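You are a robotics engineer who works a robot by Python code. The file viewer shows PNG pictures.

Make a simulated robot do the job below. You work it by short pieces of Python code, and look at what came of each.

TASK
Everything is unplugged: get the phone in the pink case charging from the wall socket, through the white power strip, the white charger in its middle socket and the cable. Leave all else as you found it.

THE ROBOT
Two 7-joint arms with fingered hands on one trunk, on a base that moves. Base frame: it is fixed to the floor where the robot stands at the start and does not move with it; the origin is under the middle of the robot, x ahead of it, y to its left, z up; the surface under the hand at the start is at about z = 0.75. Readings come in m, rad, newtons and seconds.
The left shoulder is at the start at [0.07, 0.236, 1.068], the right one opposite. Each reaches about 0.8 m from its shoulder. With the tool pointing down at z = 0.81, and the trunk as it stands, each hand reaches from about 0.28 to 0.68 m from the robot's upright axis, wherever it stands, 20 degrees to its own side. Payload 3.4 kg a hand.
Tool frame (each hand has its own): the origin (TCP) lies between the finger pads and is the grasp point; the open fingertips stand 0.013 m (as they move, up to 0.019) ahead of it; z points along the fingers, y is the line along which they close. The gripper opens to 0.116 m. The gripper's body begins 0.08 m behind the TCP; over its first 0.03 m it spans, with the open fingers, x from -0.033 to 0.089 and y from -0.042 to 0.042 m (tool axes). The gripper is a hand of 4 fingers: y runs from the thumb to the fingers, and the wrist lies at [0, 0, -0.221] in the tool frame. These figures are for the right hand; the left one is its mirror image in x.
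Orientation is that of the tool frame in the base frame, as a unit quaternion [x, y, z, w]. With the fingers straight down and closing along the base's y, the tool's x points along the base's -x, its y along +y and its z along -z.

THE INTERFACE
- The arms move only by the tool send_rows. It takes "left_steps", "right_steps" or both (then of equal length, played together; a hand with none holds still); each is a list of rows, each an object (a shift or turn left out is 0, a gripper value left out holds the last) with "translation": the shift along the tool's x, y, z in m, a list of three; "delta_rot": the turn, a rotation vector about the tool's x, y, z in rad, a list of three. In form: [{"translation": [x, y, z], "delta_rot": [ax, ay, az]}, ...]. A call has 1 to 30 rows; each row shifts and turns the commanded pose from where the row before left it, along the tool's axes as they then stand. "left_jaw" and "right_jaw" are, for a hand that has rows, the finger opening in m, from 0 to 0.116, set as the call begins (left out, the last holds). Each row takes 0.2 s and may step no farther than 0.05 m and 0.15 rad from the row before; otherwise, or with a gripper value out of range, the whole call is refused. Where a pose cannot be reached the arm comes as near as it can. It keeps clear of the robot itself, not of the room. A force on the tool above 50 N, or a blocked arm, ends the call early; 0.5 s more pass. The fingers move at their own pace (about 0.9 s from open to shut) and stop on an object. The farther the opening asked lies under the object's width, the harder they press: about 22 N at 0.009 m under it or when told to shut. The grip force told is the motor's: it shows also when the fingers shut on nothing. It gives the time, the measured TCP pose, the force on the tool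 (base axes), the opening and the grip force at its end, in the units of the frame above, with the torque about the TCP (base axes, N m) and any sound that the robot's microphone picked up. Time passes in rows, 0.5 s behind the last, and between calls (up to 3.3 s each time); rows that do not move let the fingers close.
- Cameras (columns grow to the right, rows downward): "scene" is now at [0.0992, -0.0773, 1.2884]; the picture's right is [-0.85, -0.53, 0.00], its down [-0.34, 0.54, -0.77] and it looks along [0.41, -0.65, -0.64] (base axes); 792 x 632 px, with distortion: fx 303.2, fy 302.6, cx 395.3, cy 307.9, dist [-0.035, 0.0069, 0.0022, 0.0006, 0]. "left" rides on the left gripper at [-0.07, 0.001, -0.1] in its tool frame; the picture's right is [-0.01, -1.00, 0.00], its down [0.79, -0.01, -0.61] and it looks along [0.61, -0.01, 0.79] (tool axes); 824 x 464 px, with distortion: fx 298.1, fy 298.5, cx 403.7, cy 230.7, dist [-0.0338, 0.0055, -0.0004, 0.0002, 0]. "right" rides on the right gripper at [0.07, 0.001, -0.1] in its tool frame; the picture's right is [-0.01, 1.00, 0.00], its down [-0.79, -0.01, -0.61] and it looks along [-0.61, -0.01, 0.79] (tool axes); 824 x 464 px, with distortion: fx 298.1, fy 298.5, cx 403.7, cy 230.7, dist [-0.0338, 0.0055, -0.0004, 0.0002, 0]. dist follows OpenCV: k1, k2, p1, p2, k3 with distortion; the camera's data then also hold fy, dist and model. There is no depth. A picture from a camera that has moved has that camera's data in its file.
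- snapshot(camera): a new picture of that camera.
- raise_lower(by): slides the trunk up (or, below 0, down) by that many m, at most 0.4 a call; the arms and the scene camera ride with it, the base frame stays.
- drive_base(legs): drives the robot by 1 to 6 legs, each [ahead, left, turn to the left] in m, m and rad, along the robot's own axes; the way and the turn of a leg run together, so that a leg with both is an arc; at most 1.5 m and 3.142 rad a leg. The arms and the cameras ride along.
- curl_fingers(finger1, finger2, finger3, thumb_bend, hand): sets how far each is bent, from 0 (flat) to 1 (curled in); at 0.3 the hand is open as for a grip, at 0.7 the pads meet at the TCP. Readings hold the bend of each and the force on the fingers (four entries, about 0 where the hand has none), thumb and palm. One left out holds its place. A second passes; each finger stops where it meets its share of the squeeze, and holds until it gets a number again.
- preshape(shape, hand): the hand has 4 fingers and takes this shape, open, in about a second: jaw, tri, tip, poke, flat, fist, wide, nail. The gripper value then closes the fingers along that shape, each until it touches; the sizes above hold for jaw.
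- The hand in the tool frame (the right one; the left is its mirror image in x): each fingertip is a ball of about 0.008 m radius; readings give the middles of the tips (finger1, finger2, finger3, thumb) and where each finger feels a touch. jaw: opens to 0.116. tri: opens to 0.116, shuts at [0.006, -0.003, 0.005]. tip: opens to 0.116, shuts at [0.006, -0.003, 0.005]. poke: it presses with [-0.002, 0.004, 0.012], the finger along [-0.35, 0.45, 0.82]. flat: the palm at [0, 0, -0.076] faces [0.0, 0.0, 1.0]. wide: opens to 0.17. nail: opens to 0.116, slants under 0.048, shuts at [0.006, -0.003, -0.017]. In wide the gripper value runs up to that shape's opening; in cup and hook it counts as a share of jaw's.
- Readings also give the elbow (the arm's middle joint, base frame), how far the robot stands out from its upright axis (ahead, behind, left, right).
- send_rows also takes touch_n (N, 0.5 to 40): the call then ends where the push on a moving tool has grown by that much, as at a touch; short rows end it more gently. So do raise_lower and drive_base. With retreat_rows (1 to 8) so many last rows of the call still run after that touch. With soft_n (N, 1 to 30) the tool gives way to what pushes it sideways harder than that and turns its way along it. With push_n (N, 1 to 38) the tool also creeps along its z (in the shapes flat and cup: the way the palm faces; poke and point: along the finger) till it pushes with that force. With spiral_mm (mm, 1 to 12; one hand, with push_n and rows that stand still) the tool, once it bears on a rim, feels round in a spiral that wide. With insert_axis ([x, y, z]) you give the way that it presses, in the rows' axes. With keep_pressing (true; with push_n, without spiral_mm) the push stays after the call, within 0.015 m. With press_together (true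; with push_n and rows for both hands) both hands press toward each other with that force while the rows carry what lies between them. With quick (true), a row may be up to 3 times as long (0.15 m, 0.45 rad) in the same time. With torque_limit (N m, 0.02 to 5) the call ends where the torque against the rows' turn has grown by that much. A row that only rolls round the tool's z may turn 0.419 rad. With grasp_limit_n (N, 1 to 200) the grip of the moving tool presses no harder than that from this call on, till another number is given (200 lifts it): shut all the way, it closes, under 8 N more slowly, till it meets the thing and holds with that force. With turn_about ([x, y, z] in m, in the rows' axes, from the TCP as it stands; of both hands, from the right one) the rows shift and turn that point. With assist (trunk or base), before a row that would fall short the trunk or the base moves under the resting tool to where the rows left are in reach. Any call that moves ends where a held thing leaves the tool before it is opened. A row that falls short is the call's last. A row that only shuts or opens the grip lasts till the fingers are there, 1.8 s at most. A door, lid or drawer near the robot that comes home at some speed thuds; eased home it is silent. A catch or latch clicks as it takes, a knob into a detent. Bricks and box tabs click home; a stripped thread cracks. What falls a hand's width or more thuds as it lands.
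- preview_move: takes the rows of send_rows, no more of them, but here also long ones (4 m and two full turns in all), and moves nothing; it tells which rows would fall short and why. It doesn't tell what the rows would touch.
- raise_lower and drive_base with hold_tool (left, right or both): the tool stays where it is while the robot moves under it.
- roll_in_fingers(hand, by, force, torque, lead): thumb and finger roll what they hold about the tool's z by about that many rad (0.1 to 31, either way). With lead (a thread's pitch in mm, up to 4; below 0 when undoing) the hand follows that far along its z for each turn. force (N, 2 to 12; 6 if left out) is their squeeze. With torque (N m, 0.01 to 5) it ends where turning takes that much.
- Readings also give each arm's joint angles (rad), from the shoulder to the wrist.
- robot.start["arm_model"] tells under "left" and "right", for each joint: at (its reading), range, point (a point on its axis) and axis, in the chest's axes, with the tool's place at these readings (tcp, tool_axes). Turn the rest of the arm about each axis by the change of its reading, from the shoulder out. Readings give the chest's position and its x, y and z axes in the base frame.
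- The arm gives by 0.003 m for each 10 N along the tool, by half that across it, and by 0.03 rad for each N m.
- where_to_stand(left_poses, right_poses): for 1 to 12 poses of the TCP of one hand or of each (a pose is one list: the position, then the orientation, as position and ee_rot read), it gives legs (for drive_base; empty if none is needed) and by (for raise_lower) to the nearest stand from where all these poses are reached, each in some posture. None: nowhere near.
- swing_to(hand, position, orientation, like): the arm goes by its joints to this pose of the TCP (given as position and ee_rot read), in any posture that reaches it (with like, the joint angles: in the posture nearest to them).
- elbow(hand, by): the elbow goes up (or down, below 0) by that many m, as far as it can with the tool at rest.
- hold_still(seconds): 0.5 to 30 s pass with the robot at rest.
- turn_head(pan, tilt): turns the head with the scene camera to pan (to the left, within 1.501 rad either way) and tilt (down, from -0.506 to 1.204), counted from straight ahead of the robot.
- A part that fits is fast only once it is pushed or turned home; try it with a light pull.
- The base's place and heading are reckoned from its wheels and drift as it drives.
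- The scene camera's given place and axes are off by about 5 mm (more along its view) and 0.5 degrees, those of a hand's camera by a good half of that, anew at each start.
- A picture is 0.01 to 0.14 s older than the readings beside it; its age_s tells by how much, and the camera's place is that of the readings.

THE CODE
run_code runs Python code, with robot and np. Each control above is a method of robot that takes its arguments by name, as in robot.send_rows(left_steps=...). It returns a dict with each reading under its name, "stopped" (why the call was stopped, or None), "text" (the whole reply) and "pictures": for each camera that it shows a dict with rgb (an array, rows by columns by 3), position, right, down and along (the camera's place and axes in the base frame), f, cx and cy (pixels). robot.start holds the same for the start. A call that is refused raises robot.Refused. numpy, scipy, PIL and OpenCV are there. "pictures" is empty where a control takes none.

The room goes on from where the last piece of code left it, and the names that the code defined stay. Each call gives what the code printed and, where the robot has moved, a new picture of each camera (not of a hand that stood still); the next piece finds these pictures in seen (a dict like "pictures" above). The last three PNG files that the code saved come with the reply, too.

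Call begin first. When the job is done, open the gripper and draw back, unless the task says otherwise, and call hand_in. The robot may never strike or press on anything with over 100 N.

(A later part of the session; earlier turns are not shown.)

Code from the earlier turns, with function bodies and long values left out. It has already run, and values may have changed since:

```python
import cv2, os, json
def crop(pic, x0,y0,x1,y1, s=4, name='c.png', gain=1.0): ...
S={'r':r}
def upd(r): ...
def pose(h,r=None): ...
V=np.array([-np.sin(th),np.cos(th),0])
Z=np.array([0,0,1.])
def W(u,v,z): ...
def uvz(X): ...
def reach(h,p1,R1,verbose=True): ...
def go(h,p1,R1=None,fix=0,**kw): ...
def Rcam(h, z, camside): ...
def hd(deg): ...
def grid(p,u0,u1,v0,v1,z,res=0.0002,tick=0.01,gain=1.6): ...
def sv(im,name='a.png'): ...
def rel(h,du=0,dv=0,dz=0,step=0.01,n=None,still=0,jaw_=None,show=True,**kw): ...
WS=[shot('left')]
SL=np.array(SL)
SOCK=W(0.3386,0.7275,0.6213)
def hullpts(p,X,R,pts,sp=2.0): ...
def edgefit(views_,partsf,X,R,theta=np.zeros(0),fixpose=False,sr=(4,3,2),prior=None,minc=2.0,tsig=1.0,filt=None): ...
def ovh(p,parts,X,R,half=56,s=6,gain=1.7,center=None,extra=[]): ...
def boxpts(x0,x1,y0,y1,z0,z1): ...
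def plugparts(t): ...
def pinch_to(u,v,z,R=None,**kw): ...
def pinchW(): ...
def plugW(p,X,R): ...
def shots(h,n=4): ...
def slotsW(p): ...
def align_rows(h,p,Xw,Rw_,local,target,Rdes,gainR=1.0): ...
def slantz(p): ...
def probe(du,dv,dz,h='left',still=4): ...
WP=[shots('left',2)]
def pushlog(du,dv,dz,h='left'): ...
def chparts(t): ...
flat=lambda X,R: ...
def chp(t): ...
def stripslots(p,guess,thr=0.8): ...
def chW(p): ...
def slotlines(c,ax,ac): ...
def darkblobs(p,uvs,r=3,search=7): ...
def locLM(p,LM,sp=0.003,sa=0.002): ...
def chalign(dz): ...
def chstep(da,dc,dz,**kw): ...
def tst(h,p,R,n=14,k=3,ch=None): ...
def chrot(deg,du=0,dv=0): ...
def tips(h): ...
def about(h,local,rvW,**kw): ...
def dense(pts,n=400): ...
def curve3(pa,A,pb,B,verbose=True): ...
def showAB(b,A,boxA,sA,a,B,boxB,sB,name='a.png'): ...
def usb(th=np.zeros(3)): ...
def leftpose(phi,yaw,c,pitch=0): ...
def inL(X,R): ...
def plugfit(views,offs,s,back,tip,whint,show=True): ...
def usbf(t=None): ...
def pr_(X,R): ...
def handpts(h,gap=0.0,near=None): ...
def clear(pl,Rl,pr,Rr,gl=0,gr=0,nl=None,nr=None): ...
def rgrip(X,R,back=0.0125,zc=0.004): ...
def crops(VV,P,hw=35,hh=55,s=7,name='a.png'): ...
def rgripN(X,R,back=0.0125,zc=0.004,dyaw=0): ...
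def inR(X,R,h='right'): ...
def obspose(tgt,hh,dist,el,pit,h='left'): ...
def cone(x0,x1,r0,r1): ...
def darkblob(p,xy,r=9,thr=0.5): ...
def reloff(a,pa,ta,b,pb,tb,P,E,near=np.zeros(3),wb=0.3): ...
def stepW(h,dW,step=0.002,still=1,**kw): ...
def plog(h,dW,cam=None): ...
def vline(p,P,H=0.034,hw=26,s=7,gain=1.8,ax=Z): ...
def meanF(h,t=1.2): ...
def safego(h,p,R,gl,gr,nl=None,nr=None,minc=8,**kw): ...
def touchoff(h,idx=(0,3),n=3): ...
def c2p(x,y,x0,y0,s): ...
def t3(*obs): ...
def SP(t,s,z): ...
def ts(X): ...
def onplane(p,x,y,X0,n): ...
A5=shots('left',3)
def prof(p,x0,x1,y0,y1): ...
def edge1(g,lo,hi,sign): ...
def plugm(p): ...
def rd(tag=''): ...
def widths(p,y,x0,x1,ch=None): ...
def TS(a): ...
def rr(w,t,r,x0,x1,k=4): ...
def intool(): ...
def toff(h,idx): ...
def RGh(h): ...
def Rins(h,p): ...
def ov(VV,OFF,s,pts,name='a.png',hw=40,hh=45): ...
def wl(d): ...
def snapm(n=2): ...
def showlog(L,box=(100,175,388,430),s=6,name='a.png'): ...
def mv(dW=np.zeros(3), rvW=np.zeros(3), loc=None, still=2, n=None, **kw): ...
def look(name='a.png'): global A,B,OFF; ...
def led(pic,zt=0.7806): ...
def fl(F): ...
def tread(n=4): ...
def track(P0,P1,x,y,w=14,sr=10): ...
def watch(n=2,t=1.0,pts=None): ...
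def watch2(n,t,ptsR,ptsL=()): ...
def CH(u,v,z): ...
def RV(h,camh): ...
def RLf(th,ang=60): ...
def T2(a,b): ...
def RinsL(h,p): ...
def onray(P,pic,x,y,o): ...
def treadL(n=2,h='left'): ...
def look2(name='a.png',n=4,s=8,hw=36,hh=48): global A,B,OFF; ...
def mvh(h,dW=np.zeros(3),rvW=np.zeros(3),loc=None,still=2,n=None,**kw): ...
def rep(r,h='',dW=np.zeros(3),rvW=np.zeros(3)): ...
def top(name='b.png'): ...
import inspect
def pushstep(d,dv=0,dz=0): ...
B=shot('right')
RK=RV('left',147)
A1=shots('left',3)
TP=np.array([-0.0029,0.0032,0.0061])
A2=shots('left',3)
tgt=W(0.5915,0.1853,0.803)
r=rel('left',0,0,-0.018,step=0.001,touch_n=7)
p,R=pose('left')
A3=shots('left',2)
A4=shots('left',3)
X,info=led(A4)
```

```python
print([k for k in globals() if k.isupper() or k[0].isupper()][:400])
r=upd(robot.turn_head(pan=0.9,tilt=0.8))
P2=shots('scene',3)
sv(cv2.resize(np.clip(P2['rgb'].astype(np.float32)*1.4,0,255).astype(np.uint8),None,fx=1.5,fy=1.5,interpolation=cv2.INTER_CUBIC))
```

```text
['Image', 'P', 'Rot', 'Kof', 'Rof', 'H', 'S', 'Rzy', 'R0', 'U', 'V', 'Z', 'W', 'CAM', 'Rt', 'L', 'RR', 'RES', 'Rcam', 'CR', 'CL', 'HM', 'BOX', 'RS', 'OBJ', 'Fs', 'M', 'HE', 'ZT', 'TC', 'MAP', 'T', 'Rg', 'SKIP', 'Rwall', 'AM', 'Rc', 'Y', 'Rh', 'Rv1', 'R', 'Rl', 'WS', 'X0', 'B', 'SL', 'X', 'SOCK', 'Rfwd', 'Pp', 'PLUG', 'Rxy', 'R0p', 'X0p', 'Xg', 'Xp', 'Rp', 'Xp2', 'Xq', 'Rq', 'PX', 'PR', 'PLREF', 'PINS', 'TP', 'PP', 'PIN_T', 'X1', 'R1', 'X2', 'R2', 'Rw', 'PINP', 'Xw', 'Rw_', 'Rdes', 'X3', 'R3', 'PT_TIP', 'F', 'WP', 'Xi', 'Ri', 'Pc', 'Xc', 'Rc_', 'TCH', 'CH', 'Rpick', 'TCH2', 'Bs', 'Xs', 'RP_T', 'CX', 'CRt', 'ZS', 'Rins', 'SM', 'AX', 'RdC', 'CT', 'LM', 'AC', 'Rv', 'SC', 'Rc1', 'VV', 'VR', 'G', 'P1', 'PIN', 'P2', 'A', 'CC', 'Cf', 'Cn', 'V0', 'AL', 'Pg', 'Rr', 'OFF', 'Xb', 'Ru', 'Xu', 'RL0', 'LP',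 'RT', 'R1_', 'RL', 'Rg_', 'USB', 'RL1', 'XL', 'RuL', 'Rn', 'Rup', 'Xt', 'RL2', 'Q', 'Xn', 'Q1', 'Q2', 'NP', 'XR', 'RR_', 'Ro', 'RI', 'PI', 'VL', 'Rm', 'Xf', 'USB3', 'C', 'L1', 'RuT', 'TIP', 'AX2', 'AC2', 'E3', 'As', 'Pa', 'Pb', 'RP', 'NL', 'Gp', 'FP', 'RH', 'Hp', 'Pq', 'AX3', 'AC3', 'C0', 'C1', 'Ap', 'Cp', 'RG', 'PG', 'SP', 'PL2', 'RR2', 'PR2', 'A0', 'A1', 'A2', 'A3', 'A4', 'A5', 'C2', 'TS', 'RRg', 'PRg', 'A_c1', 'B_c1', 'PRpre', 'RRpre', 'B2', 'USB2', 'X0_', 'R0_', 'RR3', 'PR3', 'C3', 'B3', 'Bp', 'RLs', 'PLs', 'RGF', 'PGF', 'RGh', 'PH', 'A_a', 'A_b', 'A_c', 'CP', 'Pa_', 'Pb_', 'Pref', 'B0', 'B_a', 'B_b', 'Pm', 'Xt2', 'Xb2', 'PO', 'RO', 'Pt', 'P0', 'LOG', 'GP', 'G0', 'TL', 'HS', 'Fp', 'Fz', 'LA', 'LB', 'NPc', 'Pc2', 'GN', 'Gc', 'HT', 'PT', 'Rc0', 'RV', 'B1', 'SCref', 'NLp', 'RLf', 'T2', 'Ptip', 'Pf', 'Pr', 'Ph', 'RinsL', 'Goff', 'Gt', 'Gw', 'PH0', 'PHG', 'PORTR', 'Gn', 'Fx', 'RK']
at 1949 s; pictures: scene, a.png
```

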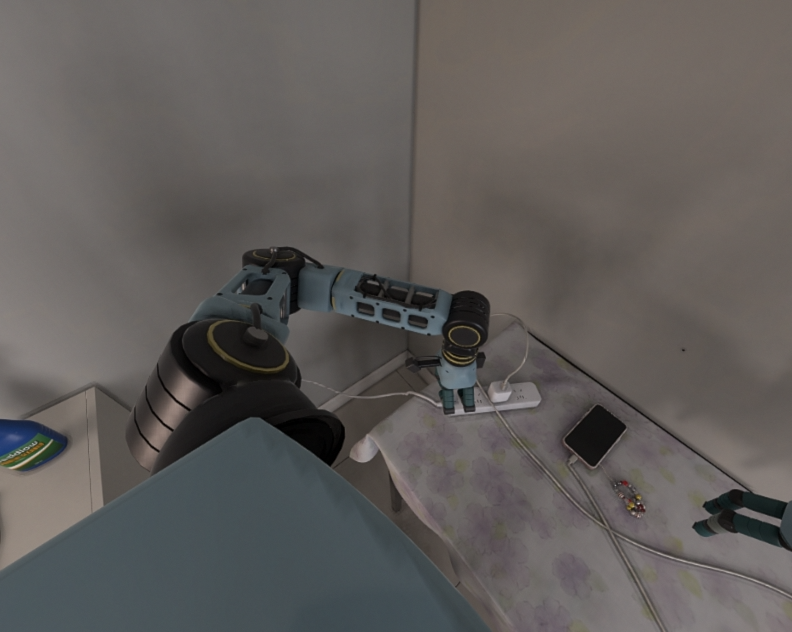

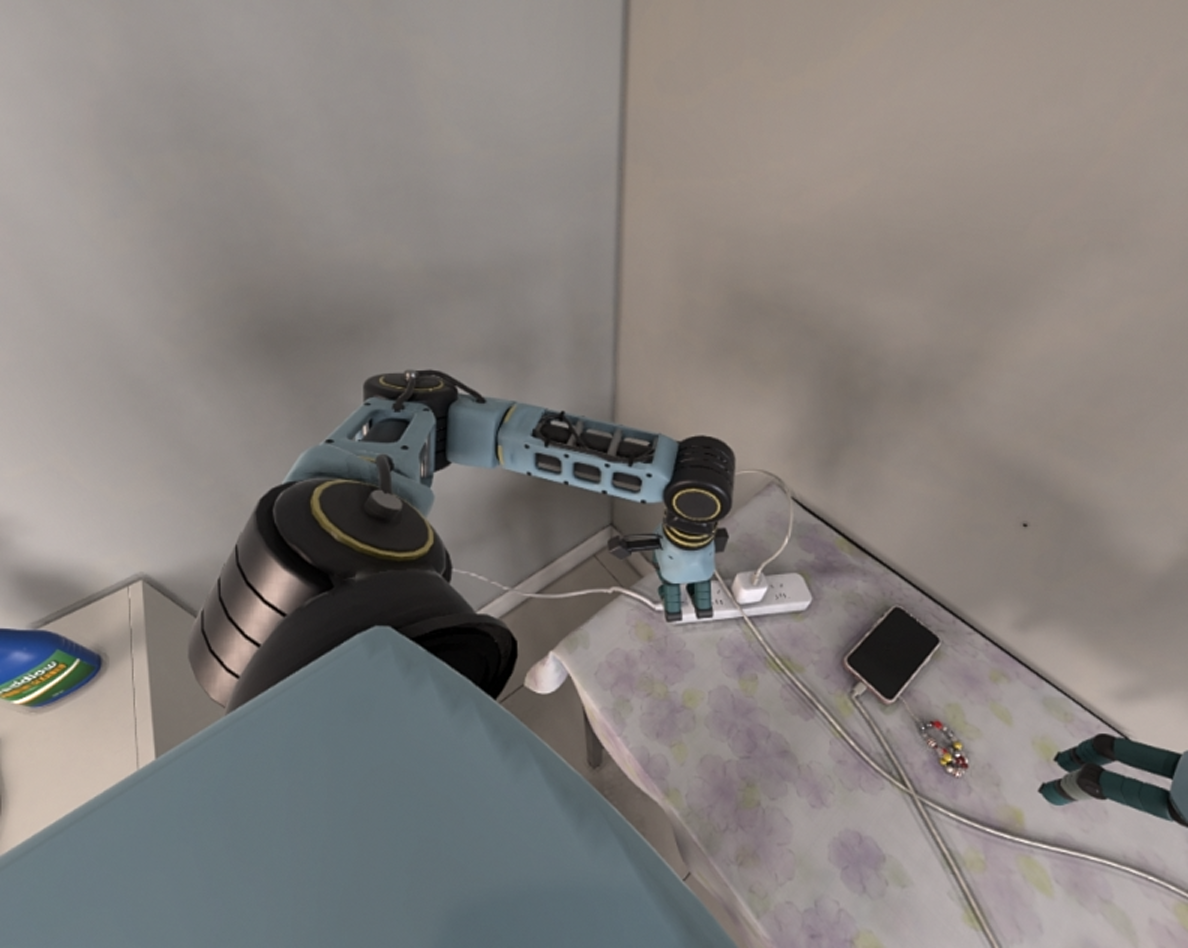

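```python
r=upd(robot.turn_head(pan=0.15,tilt=0.85))
for k in ['WS','SOCK','WP','SL']:
    v=globals()[k]
    try: print(k,np.round(uvz(np.array(v,float)),4))
    except Exception as e: print(k,v if not isinstance(v,dict) else 'dict')
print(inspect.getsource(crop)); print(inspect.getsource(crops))
P2=shots('scene',4)
x0,y0=30,450
im=P2['rgb'][y0:y0+90,x0:x0+120]
sv(cv2.resize(np.clip(im.astype(np.float32)*1.5,0,255).astype(np.uint8),None,fx=8,fy=8,interpolation=cv2.INTER_CUBIC))
```

```text
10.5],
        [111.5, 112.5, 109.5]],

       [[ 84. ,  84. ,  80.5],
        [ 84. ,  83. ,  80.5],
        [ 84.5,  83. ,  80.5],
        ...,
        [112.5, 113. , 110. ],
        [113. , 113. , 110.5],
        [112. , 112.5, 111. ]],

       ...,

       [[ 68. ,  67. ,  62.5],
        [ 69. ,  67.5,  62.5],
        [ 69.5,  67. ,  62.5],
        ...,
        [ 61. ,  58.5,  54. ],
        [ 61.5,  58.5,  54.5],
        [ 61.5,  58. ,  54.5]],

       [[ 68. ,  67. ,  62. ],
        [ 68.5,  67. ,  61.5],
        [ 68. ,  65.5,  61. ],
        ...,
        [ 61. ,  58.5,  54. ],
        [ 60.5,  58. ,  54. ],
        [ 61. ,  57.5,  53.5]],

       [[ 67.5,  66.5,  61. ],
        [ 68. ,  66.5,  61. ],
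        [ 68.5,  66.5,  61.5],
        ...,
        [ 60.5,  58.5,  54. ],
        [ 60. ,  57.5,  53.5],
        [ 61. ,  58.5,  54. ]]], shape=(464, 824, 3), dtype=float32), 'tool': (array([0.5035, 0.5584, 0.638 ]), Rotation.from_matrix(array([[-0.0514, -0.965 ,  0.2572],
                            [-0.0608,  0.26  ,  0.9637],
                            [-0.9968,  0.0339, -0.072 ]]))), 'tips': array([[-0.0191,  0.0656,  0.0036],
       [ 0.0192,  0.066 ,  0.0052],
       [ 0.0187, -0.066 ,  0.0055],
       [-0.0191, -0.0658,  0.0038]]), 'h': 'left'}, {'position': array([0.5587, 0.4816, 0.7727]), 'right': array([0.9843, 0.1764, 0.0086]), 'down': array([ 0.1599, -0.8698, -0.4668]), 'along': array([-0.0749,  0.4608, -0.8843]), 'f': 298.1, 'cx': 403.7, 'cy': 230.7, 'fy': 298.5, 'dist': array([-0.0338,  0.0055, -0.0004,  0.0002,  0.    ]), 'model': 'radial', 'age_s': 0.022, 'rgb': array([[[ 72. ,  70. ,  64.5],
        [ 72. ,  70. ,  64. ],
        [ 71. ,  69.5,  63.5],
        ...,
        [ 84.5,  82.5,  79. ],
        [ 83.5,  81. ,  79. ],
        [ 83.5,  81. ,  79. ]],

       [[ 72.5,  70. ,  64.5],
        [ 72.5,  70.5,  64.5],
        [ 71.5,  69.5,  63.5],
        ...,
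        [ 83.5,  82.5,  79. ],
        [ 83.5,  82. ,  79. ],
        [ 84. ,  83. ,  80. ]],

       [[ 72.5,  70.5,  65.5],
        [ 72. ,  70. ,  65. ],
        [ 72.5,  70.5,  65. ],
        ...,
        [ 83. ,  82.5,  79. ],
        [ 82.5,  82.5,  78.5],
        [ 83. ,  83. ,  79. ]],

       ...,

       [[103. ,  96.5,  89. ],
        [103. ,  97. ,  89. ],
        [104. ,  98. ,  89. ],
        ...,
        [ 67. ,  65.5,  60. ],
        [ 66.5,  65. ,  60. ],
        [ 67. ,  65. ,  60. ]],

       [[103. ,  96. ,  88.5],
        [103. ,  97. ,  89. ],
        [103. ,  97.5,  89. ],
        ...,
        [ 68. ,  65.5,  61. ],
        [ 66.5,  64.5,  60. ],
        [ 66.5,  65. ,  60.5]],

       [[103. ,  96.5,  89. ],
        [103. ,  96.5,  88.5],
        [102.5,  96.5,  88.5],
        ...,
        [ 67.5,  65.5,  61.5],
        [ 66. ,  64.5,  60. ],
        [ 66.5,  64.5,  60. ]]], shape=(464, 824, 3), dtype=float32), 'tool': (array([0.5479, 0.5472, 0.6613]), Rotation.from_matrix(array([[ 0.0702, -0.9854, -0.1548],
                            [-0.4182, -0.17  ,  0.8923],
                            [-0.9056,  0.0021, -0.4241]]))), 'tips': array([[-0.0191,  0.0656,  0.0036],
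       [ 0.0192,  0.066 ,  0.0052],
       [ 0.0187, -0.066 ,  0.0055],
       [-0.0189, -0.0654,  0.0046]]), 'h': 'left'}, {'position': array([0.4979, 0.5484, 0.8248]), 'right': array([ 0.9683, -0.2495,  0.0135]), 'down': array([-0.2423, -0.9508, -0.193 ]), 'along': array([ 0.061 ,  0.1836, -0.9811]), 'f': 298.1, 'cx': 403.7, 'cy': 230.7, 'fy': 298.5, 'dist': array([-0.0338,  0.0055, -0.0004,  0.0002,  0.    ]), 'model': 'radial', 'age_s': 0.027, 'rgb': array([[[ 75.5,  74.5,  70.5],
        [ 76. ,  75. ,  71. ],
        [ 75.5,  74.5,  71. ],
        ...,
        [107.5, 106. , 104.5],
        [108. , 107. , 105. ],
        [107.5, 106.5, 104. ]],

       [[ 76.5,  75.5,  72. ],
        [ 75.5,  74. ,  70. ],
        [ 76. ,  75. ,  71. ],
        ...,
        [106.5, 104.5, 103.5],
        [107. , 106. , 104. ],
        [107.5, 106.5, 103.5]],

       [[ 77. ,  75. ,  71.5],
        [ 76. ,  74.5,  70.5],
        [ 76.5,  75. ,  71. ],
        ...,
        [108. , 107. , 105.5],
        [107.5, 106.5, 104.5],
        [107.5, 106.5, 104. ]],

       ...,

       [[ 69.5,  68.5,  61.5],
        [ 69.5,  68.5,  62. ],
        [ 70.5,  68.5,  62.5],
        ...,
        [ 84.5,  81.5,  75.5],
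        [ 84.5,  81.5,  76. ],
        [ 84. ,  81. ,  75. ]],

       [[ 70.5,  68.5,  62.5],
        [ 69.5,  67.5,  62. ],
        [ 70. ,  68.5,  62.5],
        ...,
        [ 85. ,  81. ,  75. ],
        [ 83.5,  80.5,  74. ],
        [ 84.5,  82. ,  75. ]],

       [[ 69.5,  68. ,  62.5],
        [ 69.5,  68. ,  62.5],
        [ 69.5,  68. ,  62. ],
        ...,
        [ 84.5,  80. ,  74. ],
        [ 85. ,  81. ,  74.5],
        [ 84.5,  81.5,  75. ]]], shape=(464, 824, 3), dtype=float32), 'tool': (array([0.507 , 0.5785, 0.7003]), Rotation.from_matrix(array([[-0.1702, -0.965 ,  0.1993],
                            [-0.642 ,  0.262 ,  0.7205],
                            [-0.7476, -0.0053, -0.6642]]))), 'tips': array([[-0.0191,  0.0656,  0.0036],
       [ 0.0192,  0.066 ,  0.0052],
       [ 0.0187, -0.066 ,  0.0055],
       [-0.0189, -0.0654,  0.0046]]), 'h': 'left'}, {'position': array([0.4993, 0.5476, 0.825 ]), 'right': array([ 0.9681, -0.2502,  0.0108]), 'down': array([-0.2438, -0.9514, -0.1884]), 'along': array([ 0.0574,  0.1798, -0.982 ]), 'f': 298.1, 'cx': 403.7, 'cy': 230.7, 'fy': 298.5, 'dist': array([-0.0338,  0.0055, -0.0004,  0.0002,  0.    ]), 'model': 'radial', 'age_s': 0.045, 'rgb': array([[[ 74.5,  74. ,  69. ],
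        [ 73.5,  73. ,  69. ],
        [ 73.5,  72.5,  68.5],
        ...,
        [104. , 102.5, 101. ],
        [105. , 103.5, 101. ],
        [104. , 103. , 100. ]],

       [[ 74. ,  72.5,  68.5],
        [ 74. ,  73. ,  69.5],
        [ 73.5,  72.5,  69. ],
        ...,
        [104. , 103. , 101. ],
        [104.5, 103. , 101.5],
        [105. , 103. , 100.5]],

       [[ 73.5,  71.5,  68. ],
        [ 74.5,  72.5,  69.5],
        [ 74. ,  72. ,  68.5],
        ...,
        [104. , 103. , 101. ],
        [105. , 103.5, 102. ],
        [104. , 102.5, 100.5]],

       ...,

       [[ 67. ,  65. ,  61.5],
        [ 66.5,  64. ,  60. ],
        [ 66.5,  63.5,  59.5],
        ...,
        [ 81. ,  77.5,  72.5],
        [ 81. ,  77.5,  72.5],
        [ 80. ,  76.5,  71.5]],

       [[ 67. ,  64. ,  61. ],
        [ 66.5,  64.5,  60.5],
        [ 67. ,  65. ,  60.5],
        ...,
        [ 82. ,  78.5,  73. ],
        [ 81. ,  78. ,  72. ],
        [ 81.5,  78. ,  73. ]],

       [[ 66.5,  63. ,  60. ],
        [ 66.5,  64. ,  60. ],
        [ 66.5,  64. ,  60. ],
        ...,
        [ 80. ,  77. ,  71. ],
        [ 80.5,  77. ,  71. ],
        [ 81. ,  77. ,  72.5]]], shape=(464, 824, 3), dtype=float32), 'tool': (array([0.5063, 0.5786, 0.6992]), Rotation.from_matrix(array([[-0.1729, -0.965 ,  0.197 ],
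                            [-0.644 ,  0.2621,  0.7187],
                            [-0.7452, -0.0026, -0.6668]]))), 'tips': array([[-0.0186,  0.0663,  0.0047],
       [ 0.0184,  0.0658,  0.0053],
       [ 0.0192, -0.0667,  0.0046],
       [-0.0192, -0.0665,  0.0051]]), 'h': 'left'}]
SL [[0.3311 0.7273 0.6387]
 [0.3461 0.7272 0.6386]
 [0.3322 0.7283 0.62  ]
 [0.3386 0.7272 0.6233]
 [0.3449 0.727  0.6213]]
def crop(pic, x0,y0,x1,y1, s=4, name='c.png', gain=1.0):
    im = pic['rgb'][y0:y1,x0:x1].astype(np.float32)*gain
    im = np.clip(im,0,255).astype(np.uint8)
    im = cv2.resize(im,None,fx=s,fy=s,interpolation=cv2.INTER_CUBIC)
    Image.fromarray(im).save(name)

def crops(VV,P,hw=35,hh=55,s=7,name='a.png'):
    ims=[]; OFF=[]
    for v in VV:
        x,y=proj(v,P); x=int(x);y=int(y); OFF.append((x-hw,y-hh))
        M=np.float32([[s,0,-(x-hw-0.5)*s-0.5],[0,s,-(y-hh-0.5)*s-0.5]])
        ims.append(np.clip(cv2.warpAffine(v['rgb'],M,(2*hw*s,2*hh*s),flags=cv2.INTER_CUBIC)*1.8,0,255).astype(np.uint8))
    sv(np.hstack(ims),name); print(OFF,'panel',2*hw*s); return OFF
at 1951 s; pictures: scene, a.png
```

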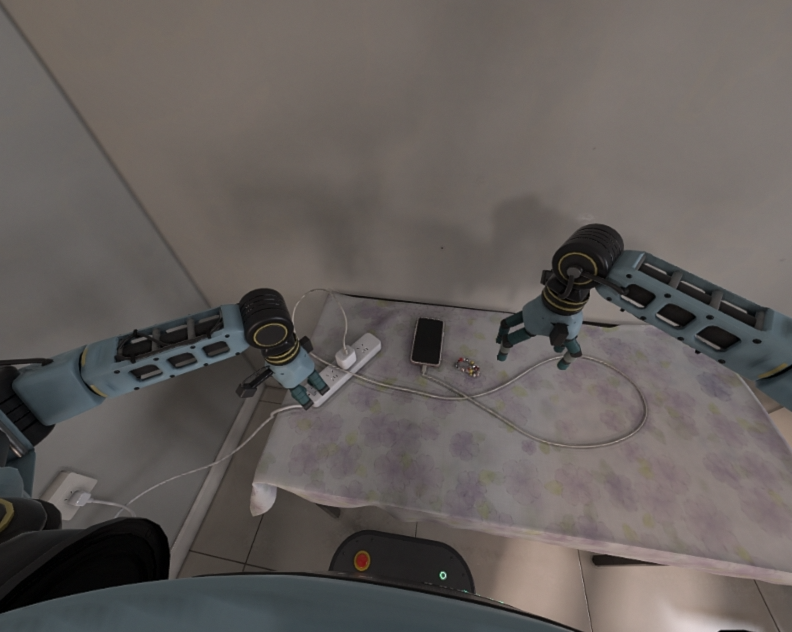

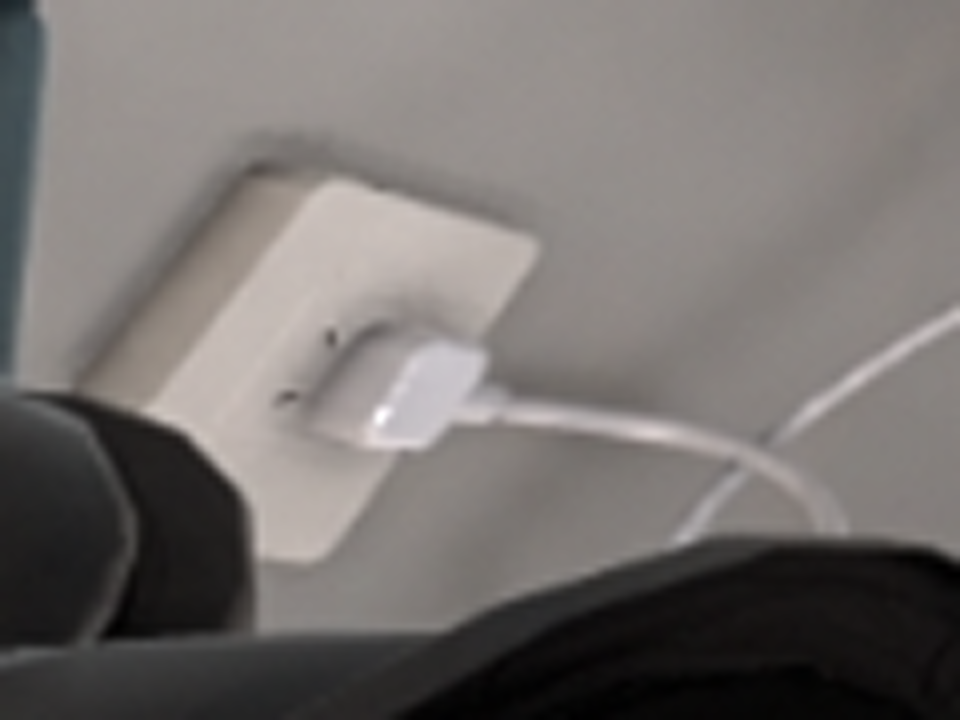

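```python
SK=np.mean(np.array(SL,float),0); print(np.round(uvz(SK),4))
lst=None
for k in ['WS','SOCK','WP']:
    v=globals()[k]; print(k,type(v), len(v) if hasattr(v,'__len__') else '')
    if isinstance(v,list) and isinstance(v[0],dict): lst=v
    else:
        try: print(np.round(uvz(np.array(v,float)),4))
        except Exception: pass
crops(WS[:3] if isinstance(WS[0],dict) else lst[:3],SK,80,90,3,name='a.png')
for P_ in (A1,A2,A3,A4):
    X,(x,y,m)=led(P_); print(np.round(P_['rgb'][int(round(y)),int(round(x))]), np.round(P_['rgb'][int(round(y)),int(round(x))+10]))
```

```text
[0.3386 0.7274 0.6284]
WS <class 'list'> 7
SOCK <class 'numpy.ndarray'> 3
[0.3386 0.7275 0.6213]
WP <class 'list'> 4
[(308, 36), (323, 23), (345, 27)] panel 480
[56. 20. 19.] [132. 130. 131.]
[55. 15. 13.] [124. 122. 123.]
[144. 137. 134.] [142. 136. 134.]
[56. 22. 20.] [135. 133. 134.]
at 1951 s; pictures: a.png
```

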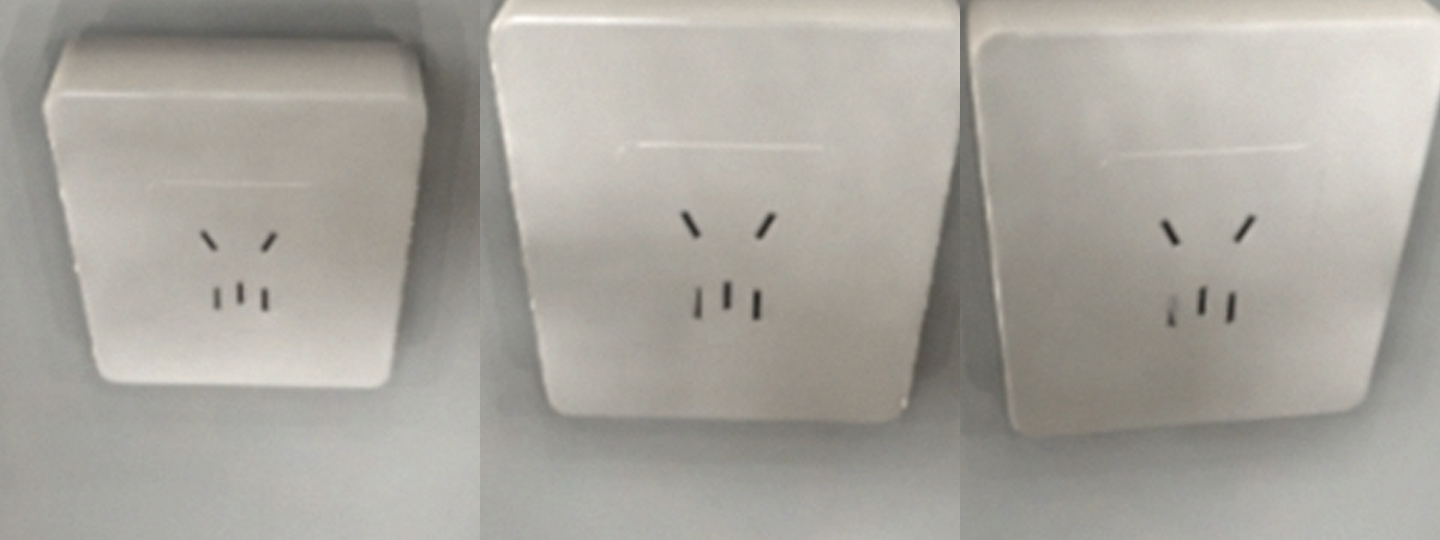

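```python
r=upd(robot.hold_still(seconds=6)); print(r.get('heard'))
go('right',W(0.80,-0.06,0.90),RV('right',0),step=0.02)
A5=shots('left',3); X,(x,y,m)=led(A5); print(np.round(uvz(X),4),np.round(A5['rgb'][int(round(y)),int(round(x))]))
B=shots('right',3)
crop(B,250,0,560,300,s=3,name='a.png',gain=2.0)
```

```text
None
UNREACH right hand would fall short: row 12 (row 12: the arm is stretched; short by 0.009 m and 0.0 rad; the last pose is in reach with the trunk moved by -0.05 m; with assist the robot looks for a place from which the rows are in reach)
Traceback (most recent call last):
  File "code396", line 2, in <module>
    go('right',W(0.80,-0.06,0.90),RV('right',0),step=0.02)
    ~~^^^^^^^^^^^^^^^^^^^^^^^^^^^^^^^^^^^^^^^^^^^^^^^^^^^^
  File "code17", line 10, in go
    if not reach(h,p1,R1): raise RuntimeError('unreachable')
                           ^^^^^^^^^^^^^^^^^^^^^^^^^^^^^^^^^
RuntimeError: unreachable
at 1957 s; pictures: scene
```

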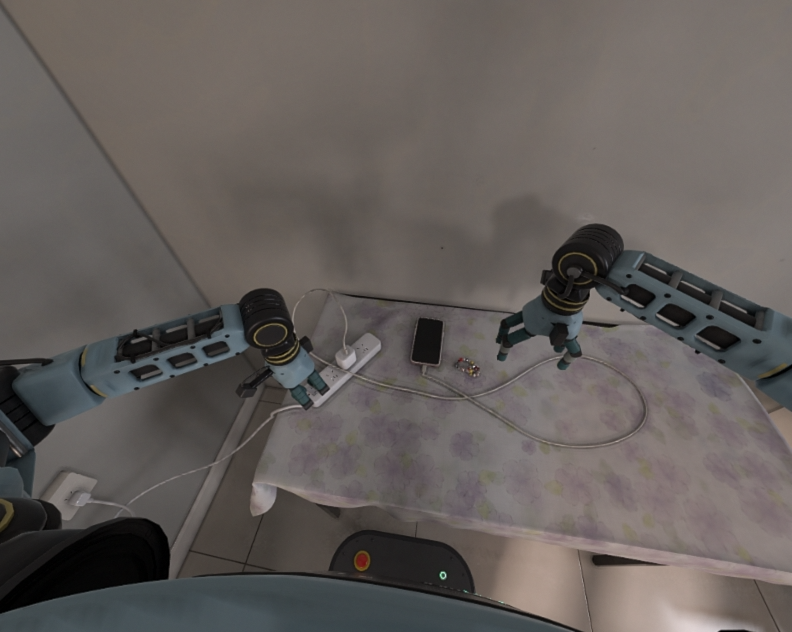

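```python
go('right',W(0.77,-0.07,0.90),RV('right',10),step=0.02)
A5=shots('left',3); X,(x,y,m)=led(A5); print(np.round(uvz(X),4),np.round(A5['rgb'][int(round(y)),int(round(x))]))
B=shots('right',3)
crop(B,250,0,560,300,s=3,name='a.png',gain=2.0)
```

```text
right at [ 0.7709 -0.0713  0.8989] err mm [ 0.9 -1.3 -1.1] ang [-0.    -0.006  0.007] F [0.1, 0.2, 0.1] stop None
[0.5969 0.2039 0.7806] [57. 23. 21.]
at 1960 s; pictures: scene, right, a.png
```

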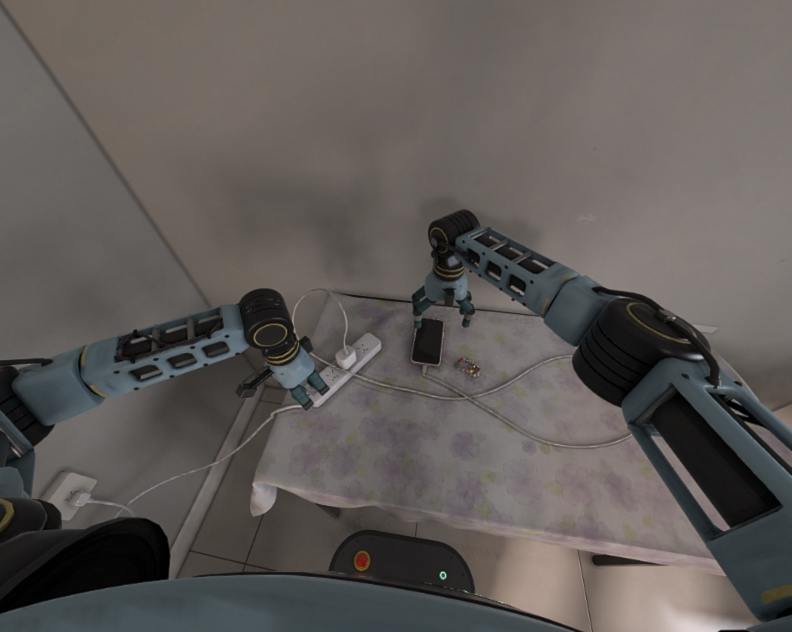

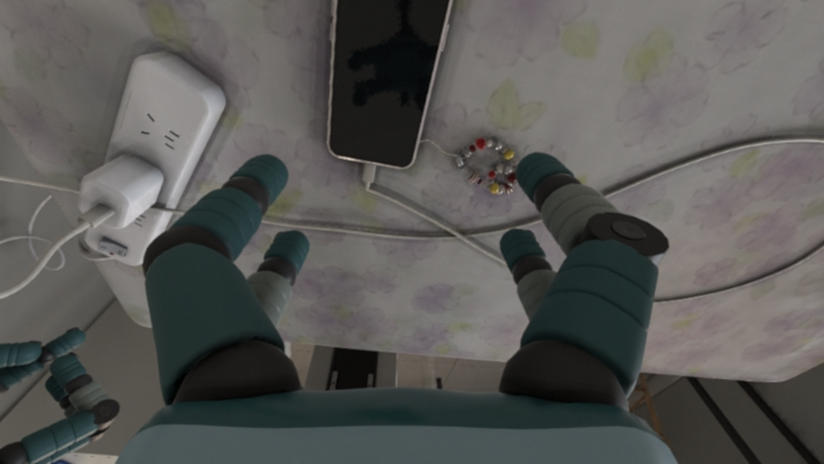

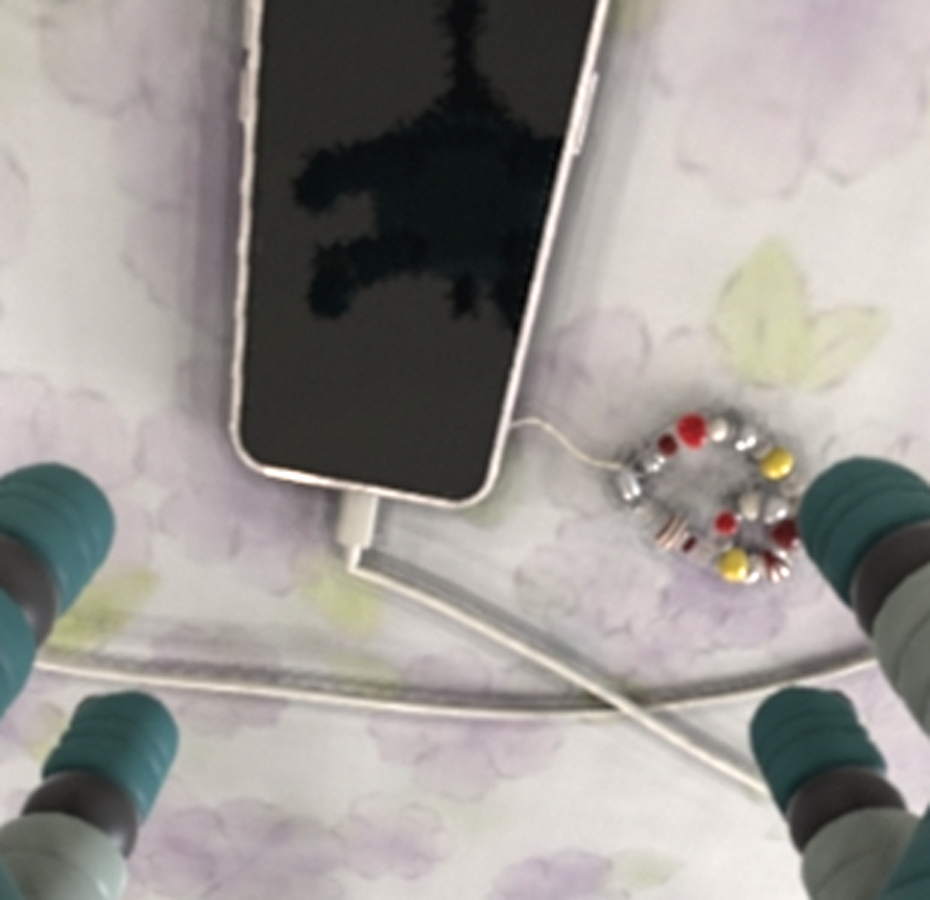

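```python
print([type(w) for w in WP])
if isinstance(WP[0],dict):
    for w in WP: print(np.round(uvz(w['position']),3), np.round(uvz(w['along']),2))
    crops(WP,SOCK-V*0.015,60,70,3,name='a.png')
print(np.round(uvz(np.array(S['r']['chest position'])),3))
for ch in (0,180):
  for tilt in (0,20,35):
    z=V*np.sin(np.radians(tilt))-Z*np.cos(np.radians(tilt))
    Rq=Rcam('left',z,hd(ch)); print(ch,tilt,end=''); tst('left',W(0.34,0.66,0.72),Rq,n=6,k=2)
```

```text
[<class 'dict'>, <class 'dict'>, <class 'dict'>, <class 'dict'>]
[0.344 0.569 0.72 ] [-0.02  0.75 -0.66]
[0.414 0.61  0.773] [-0.19  0.43 -0.88]
[0.338 0.659 0.825] [ 0.01  0.19 -0.98]
[0.339 0.659 0.825] [ 0.01  0.19 -0.98]
[(338, 124), (303, 99), (341, 142), (340, 140)] panel 360
[ 0.197 -0.048  1.22 ]
0 0    [(0.48, [-0.6, 1.1, 0.3, 0.8, -1.6, 1.0, -2.5], [0.21, 0.44, 1.11]), (0.28, [0.8, 0.8, 2.3, 0.8, -1.3, -1.1, -0.3], [0.39, 0.39, 1.08])]
0 20    [(0.43, [0.9, 0.4, 2.1, 1.3, -0.8, -0.9, -0.5], [0.44, 0.32, 1.05]), (0.33, [1.0, 1.6, -2.2, 1.3, 1.3, -0.3, 1.7], [0.26, 0.46, 1.2])]
0 35    [(0.48, [0.8, 0.2, 2.1, 1.4, -0.4, -0.7, -0.6], [0.43, 0.27, 1.02]), (0.42, [0.8, 0.2, 2.2, 1.4, -0.4, -0.7, -0.7], [0.44, 0.28, 1.03])]
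180 0    [(0.48, [-0.7, 1.2, 0.1, 0.8, -1.3, 0.9, 0.6], [0.22, 0.45, 1.12]), (0.43, [-0.3, 0.7, 0.9, 0.8, -2.4, 1.3, 0.5], [0.23, 0.39, 1.04])]
180 20    [(0.32, [1.0, 1.6, -2.2, 1.3, -1.8, 0.3, 1.7], [0.26, 0.46, 1.2]), (0.16, [-1.0, 1.7, -0.4, 1.3, -1.7, 0.2, 1.7], [0.29, 0.46, 1.2])]
180 35    [(0.27, [1.0, 1.6, -2.3, 1.4, 0.4, -0.5, -0.5], [0.27, 0.46, 1.19]), (0.0, [-0.8, 0.6, 0.5, 1.4, -2.9, 0.9, 1.4], [0.13, 0.37, 1.05])]
at 1960 s; pictures: a.png
```

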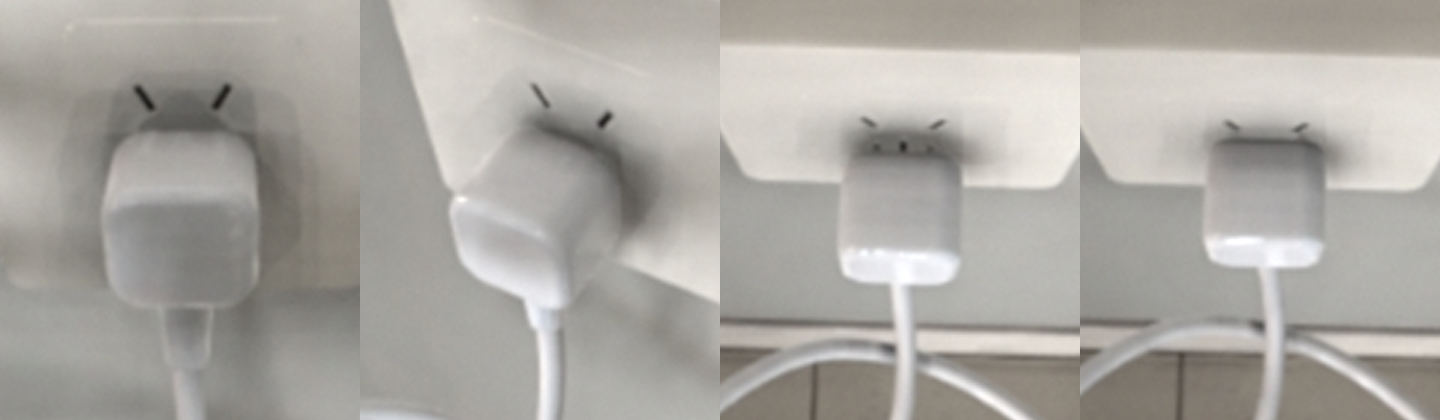

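```python
rel('right',-0.08,-0.15,0.03,step=0.02,show=False)
rel('left',-0.08,0.0,0.02,step=0.015,show=False)
r=upd(robot.preshape(shape='jaw',hand='left'))
pW,RW=WP[3]['tool']; print(np.round(uvz(pW),3))
print(S['r']['left_joint angles'])
p,R=pose('left')
print(reach('left',W(0.38,0.50,0.85),RW))
tst('left',pW,RW,n=10,k=3)
```

```text
[0.338 0.691 0.699]
[0.667, 1.3, -1.105, 2.436, 1.112, -1.475, -1.045]
True
    [(0.84, [0.3, 1.4, -1.7, 1.2, 0.2, -0.7, -1.8], [0.28, 0.45, 1.14]), (0.54, [0.6, 1.4, -2.0, 1.2, 0.2, -0.7, -1.8], [0.3, 0.45, 1.14]), (0.46, [0.6, 0.2, 2.1, 1.2, -0.0, -0.4, 0.7], [0.41, 0.27, 1.0])]
at 1965 s; pictures: scene, right, left
```

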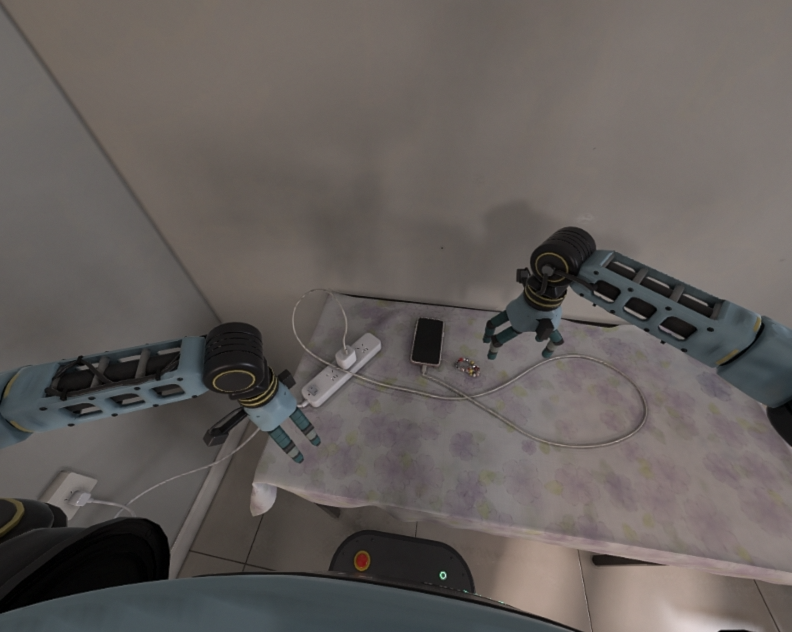

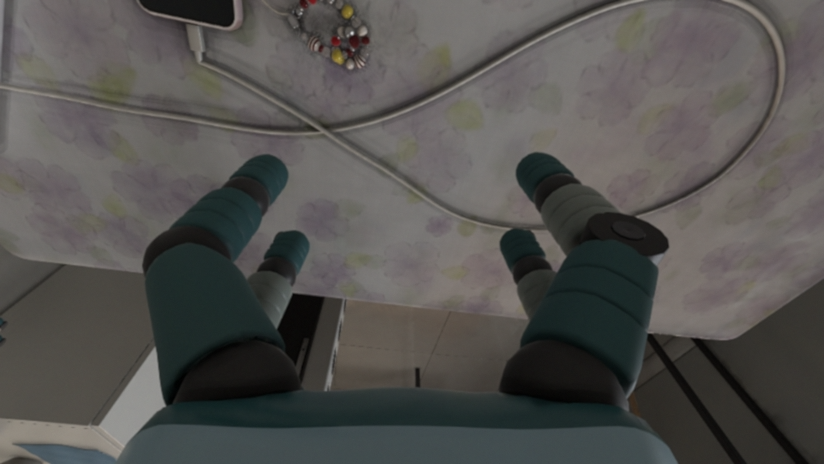

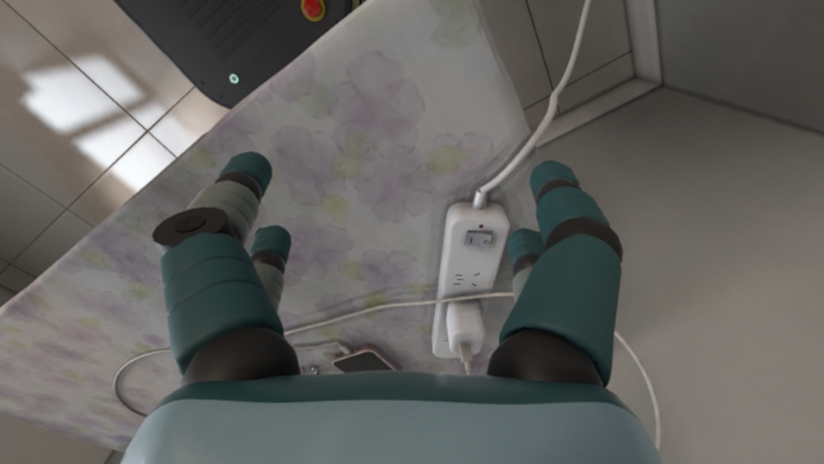

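```python
go('left',W(0.39,0.50,0.87),RW,step=0.02,astep=0.1)
go('left',W(0.34,0.64,0.75),RW,step=0.015)
A6=shots('left',3)
crops([WP[3],A6],SOCK-V*0.015,60,70,5,name='a.png')
```

```text
left at [0.3879 0.5026 0.8695] err mm [-2.1  2.6 -0.5] ang [-0.001  0.004  0.005] F [0.4, -0.7, -0.1] stop None
left at [0.3428 0.6407 0.7503] err mm [2.8 0.7 0.3] ang [ 0.003 -0.003  0.   ] F [0.1, 1.0, -1.2] stop None
[(340, 140), (338, 101)] panel 600
at 1972 s; pictures: scene, left, a.png
```

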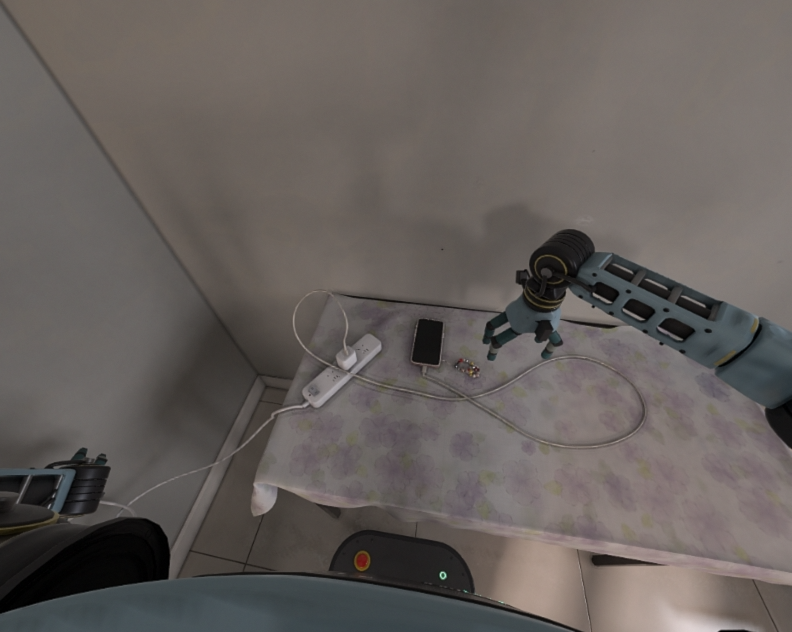

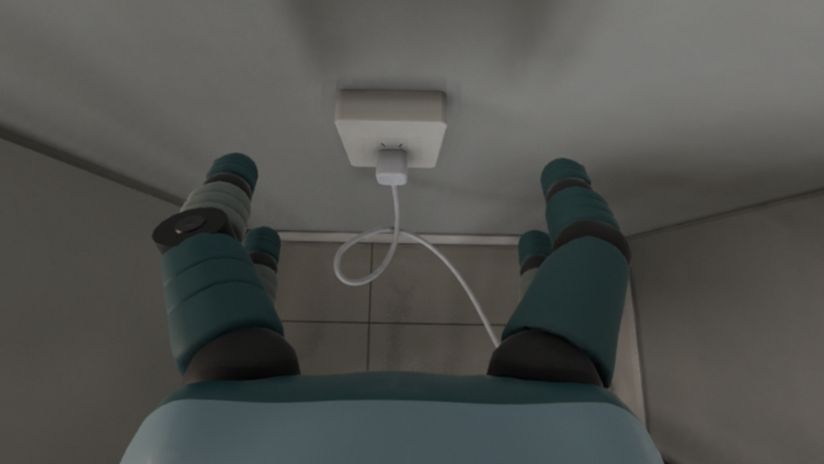

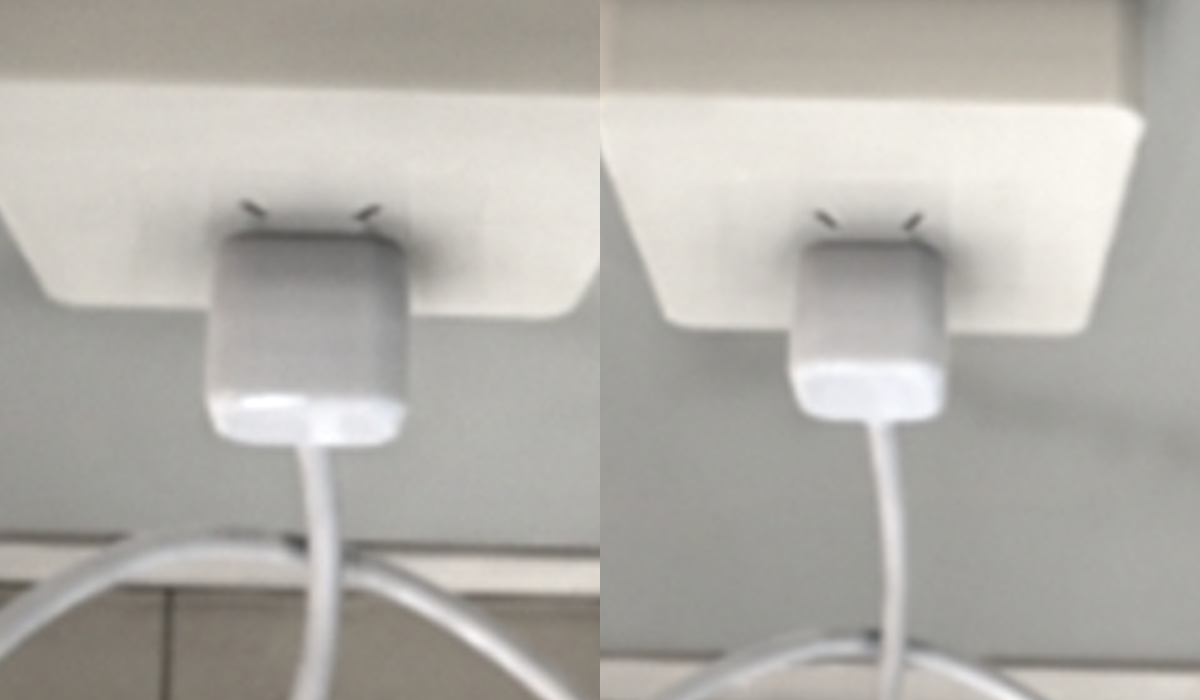

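```python
go('left',W(0.338,0.695,0.70),RW,step=0.008,touch_n=5)
A6=shots('left',4)
crops([WP[3],A6],SOCK-V*0.015,60,70,5,name='a.png')
```

```text
left at [0.3372 0.696  0.7001] err mm [-0.8  1.   0.1] ang [-0.001 -0.    -0.003] F [0.8, 0.4, -0.6] stop None
[(340, 140), (345, 147)] panel 600
at 1976 s; pictures: scene, left, a.png
```

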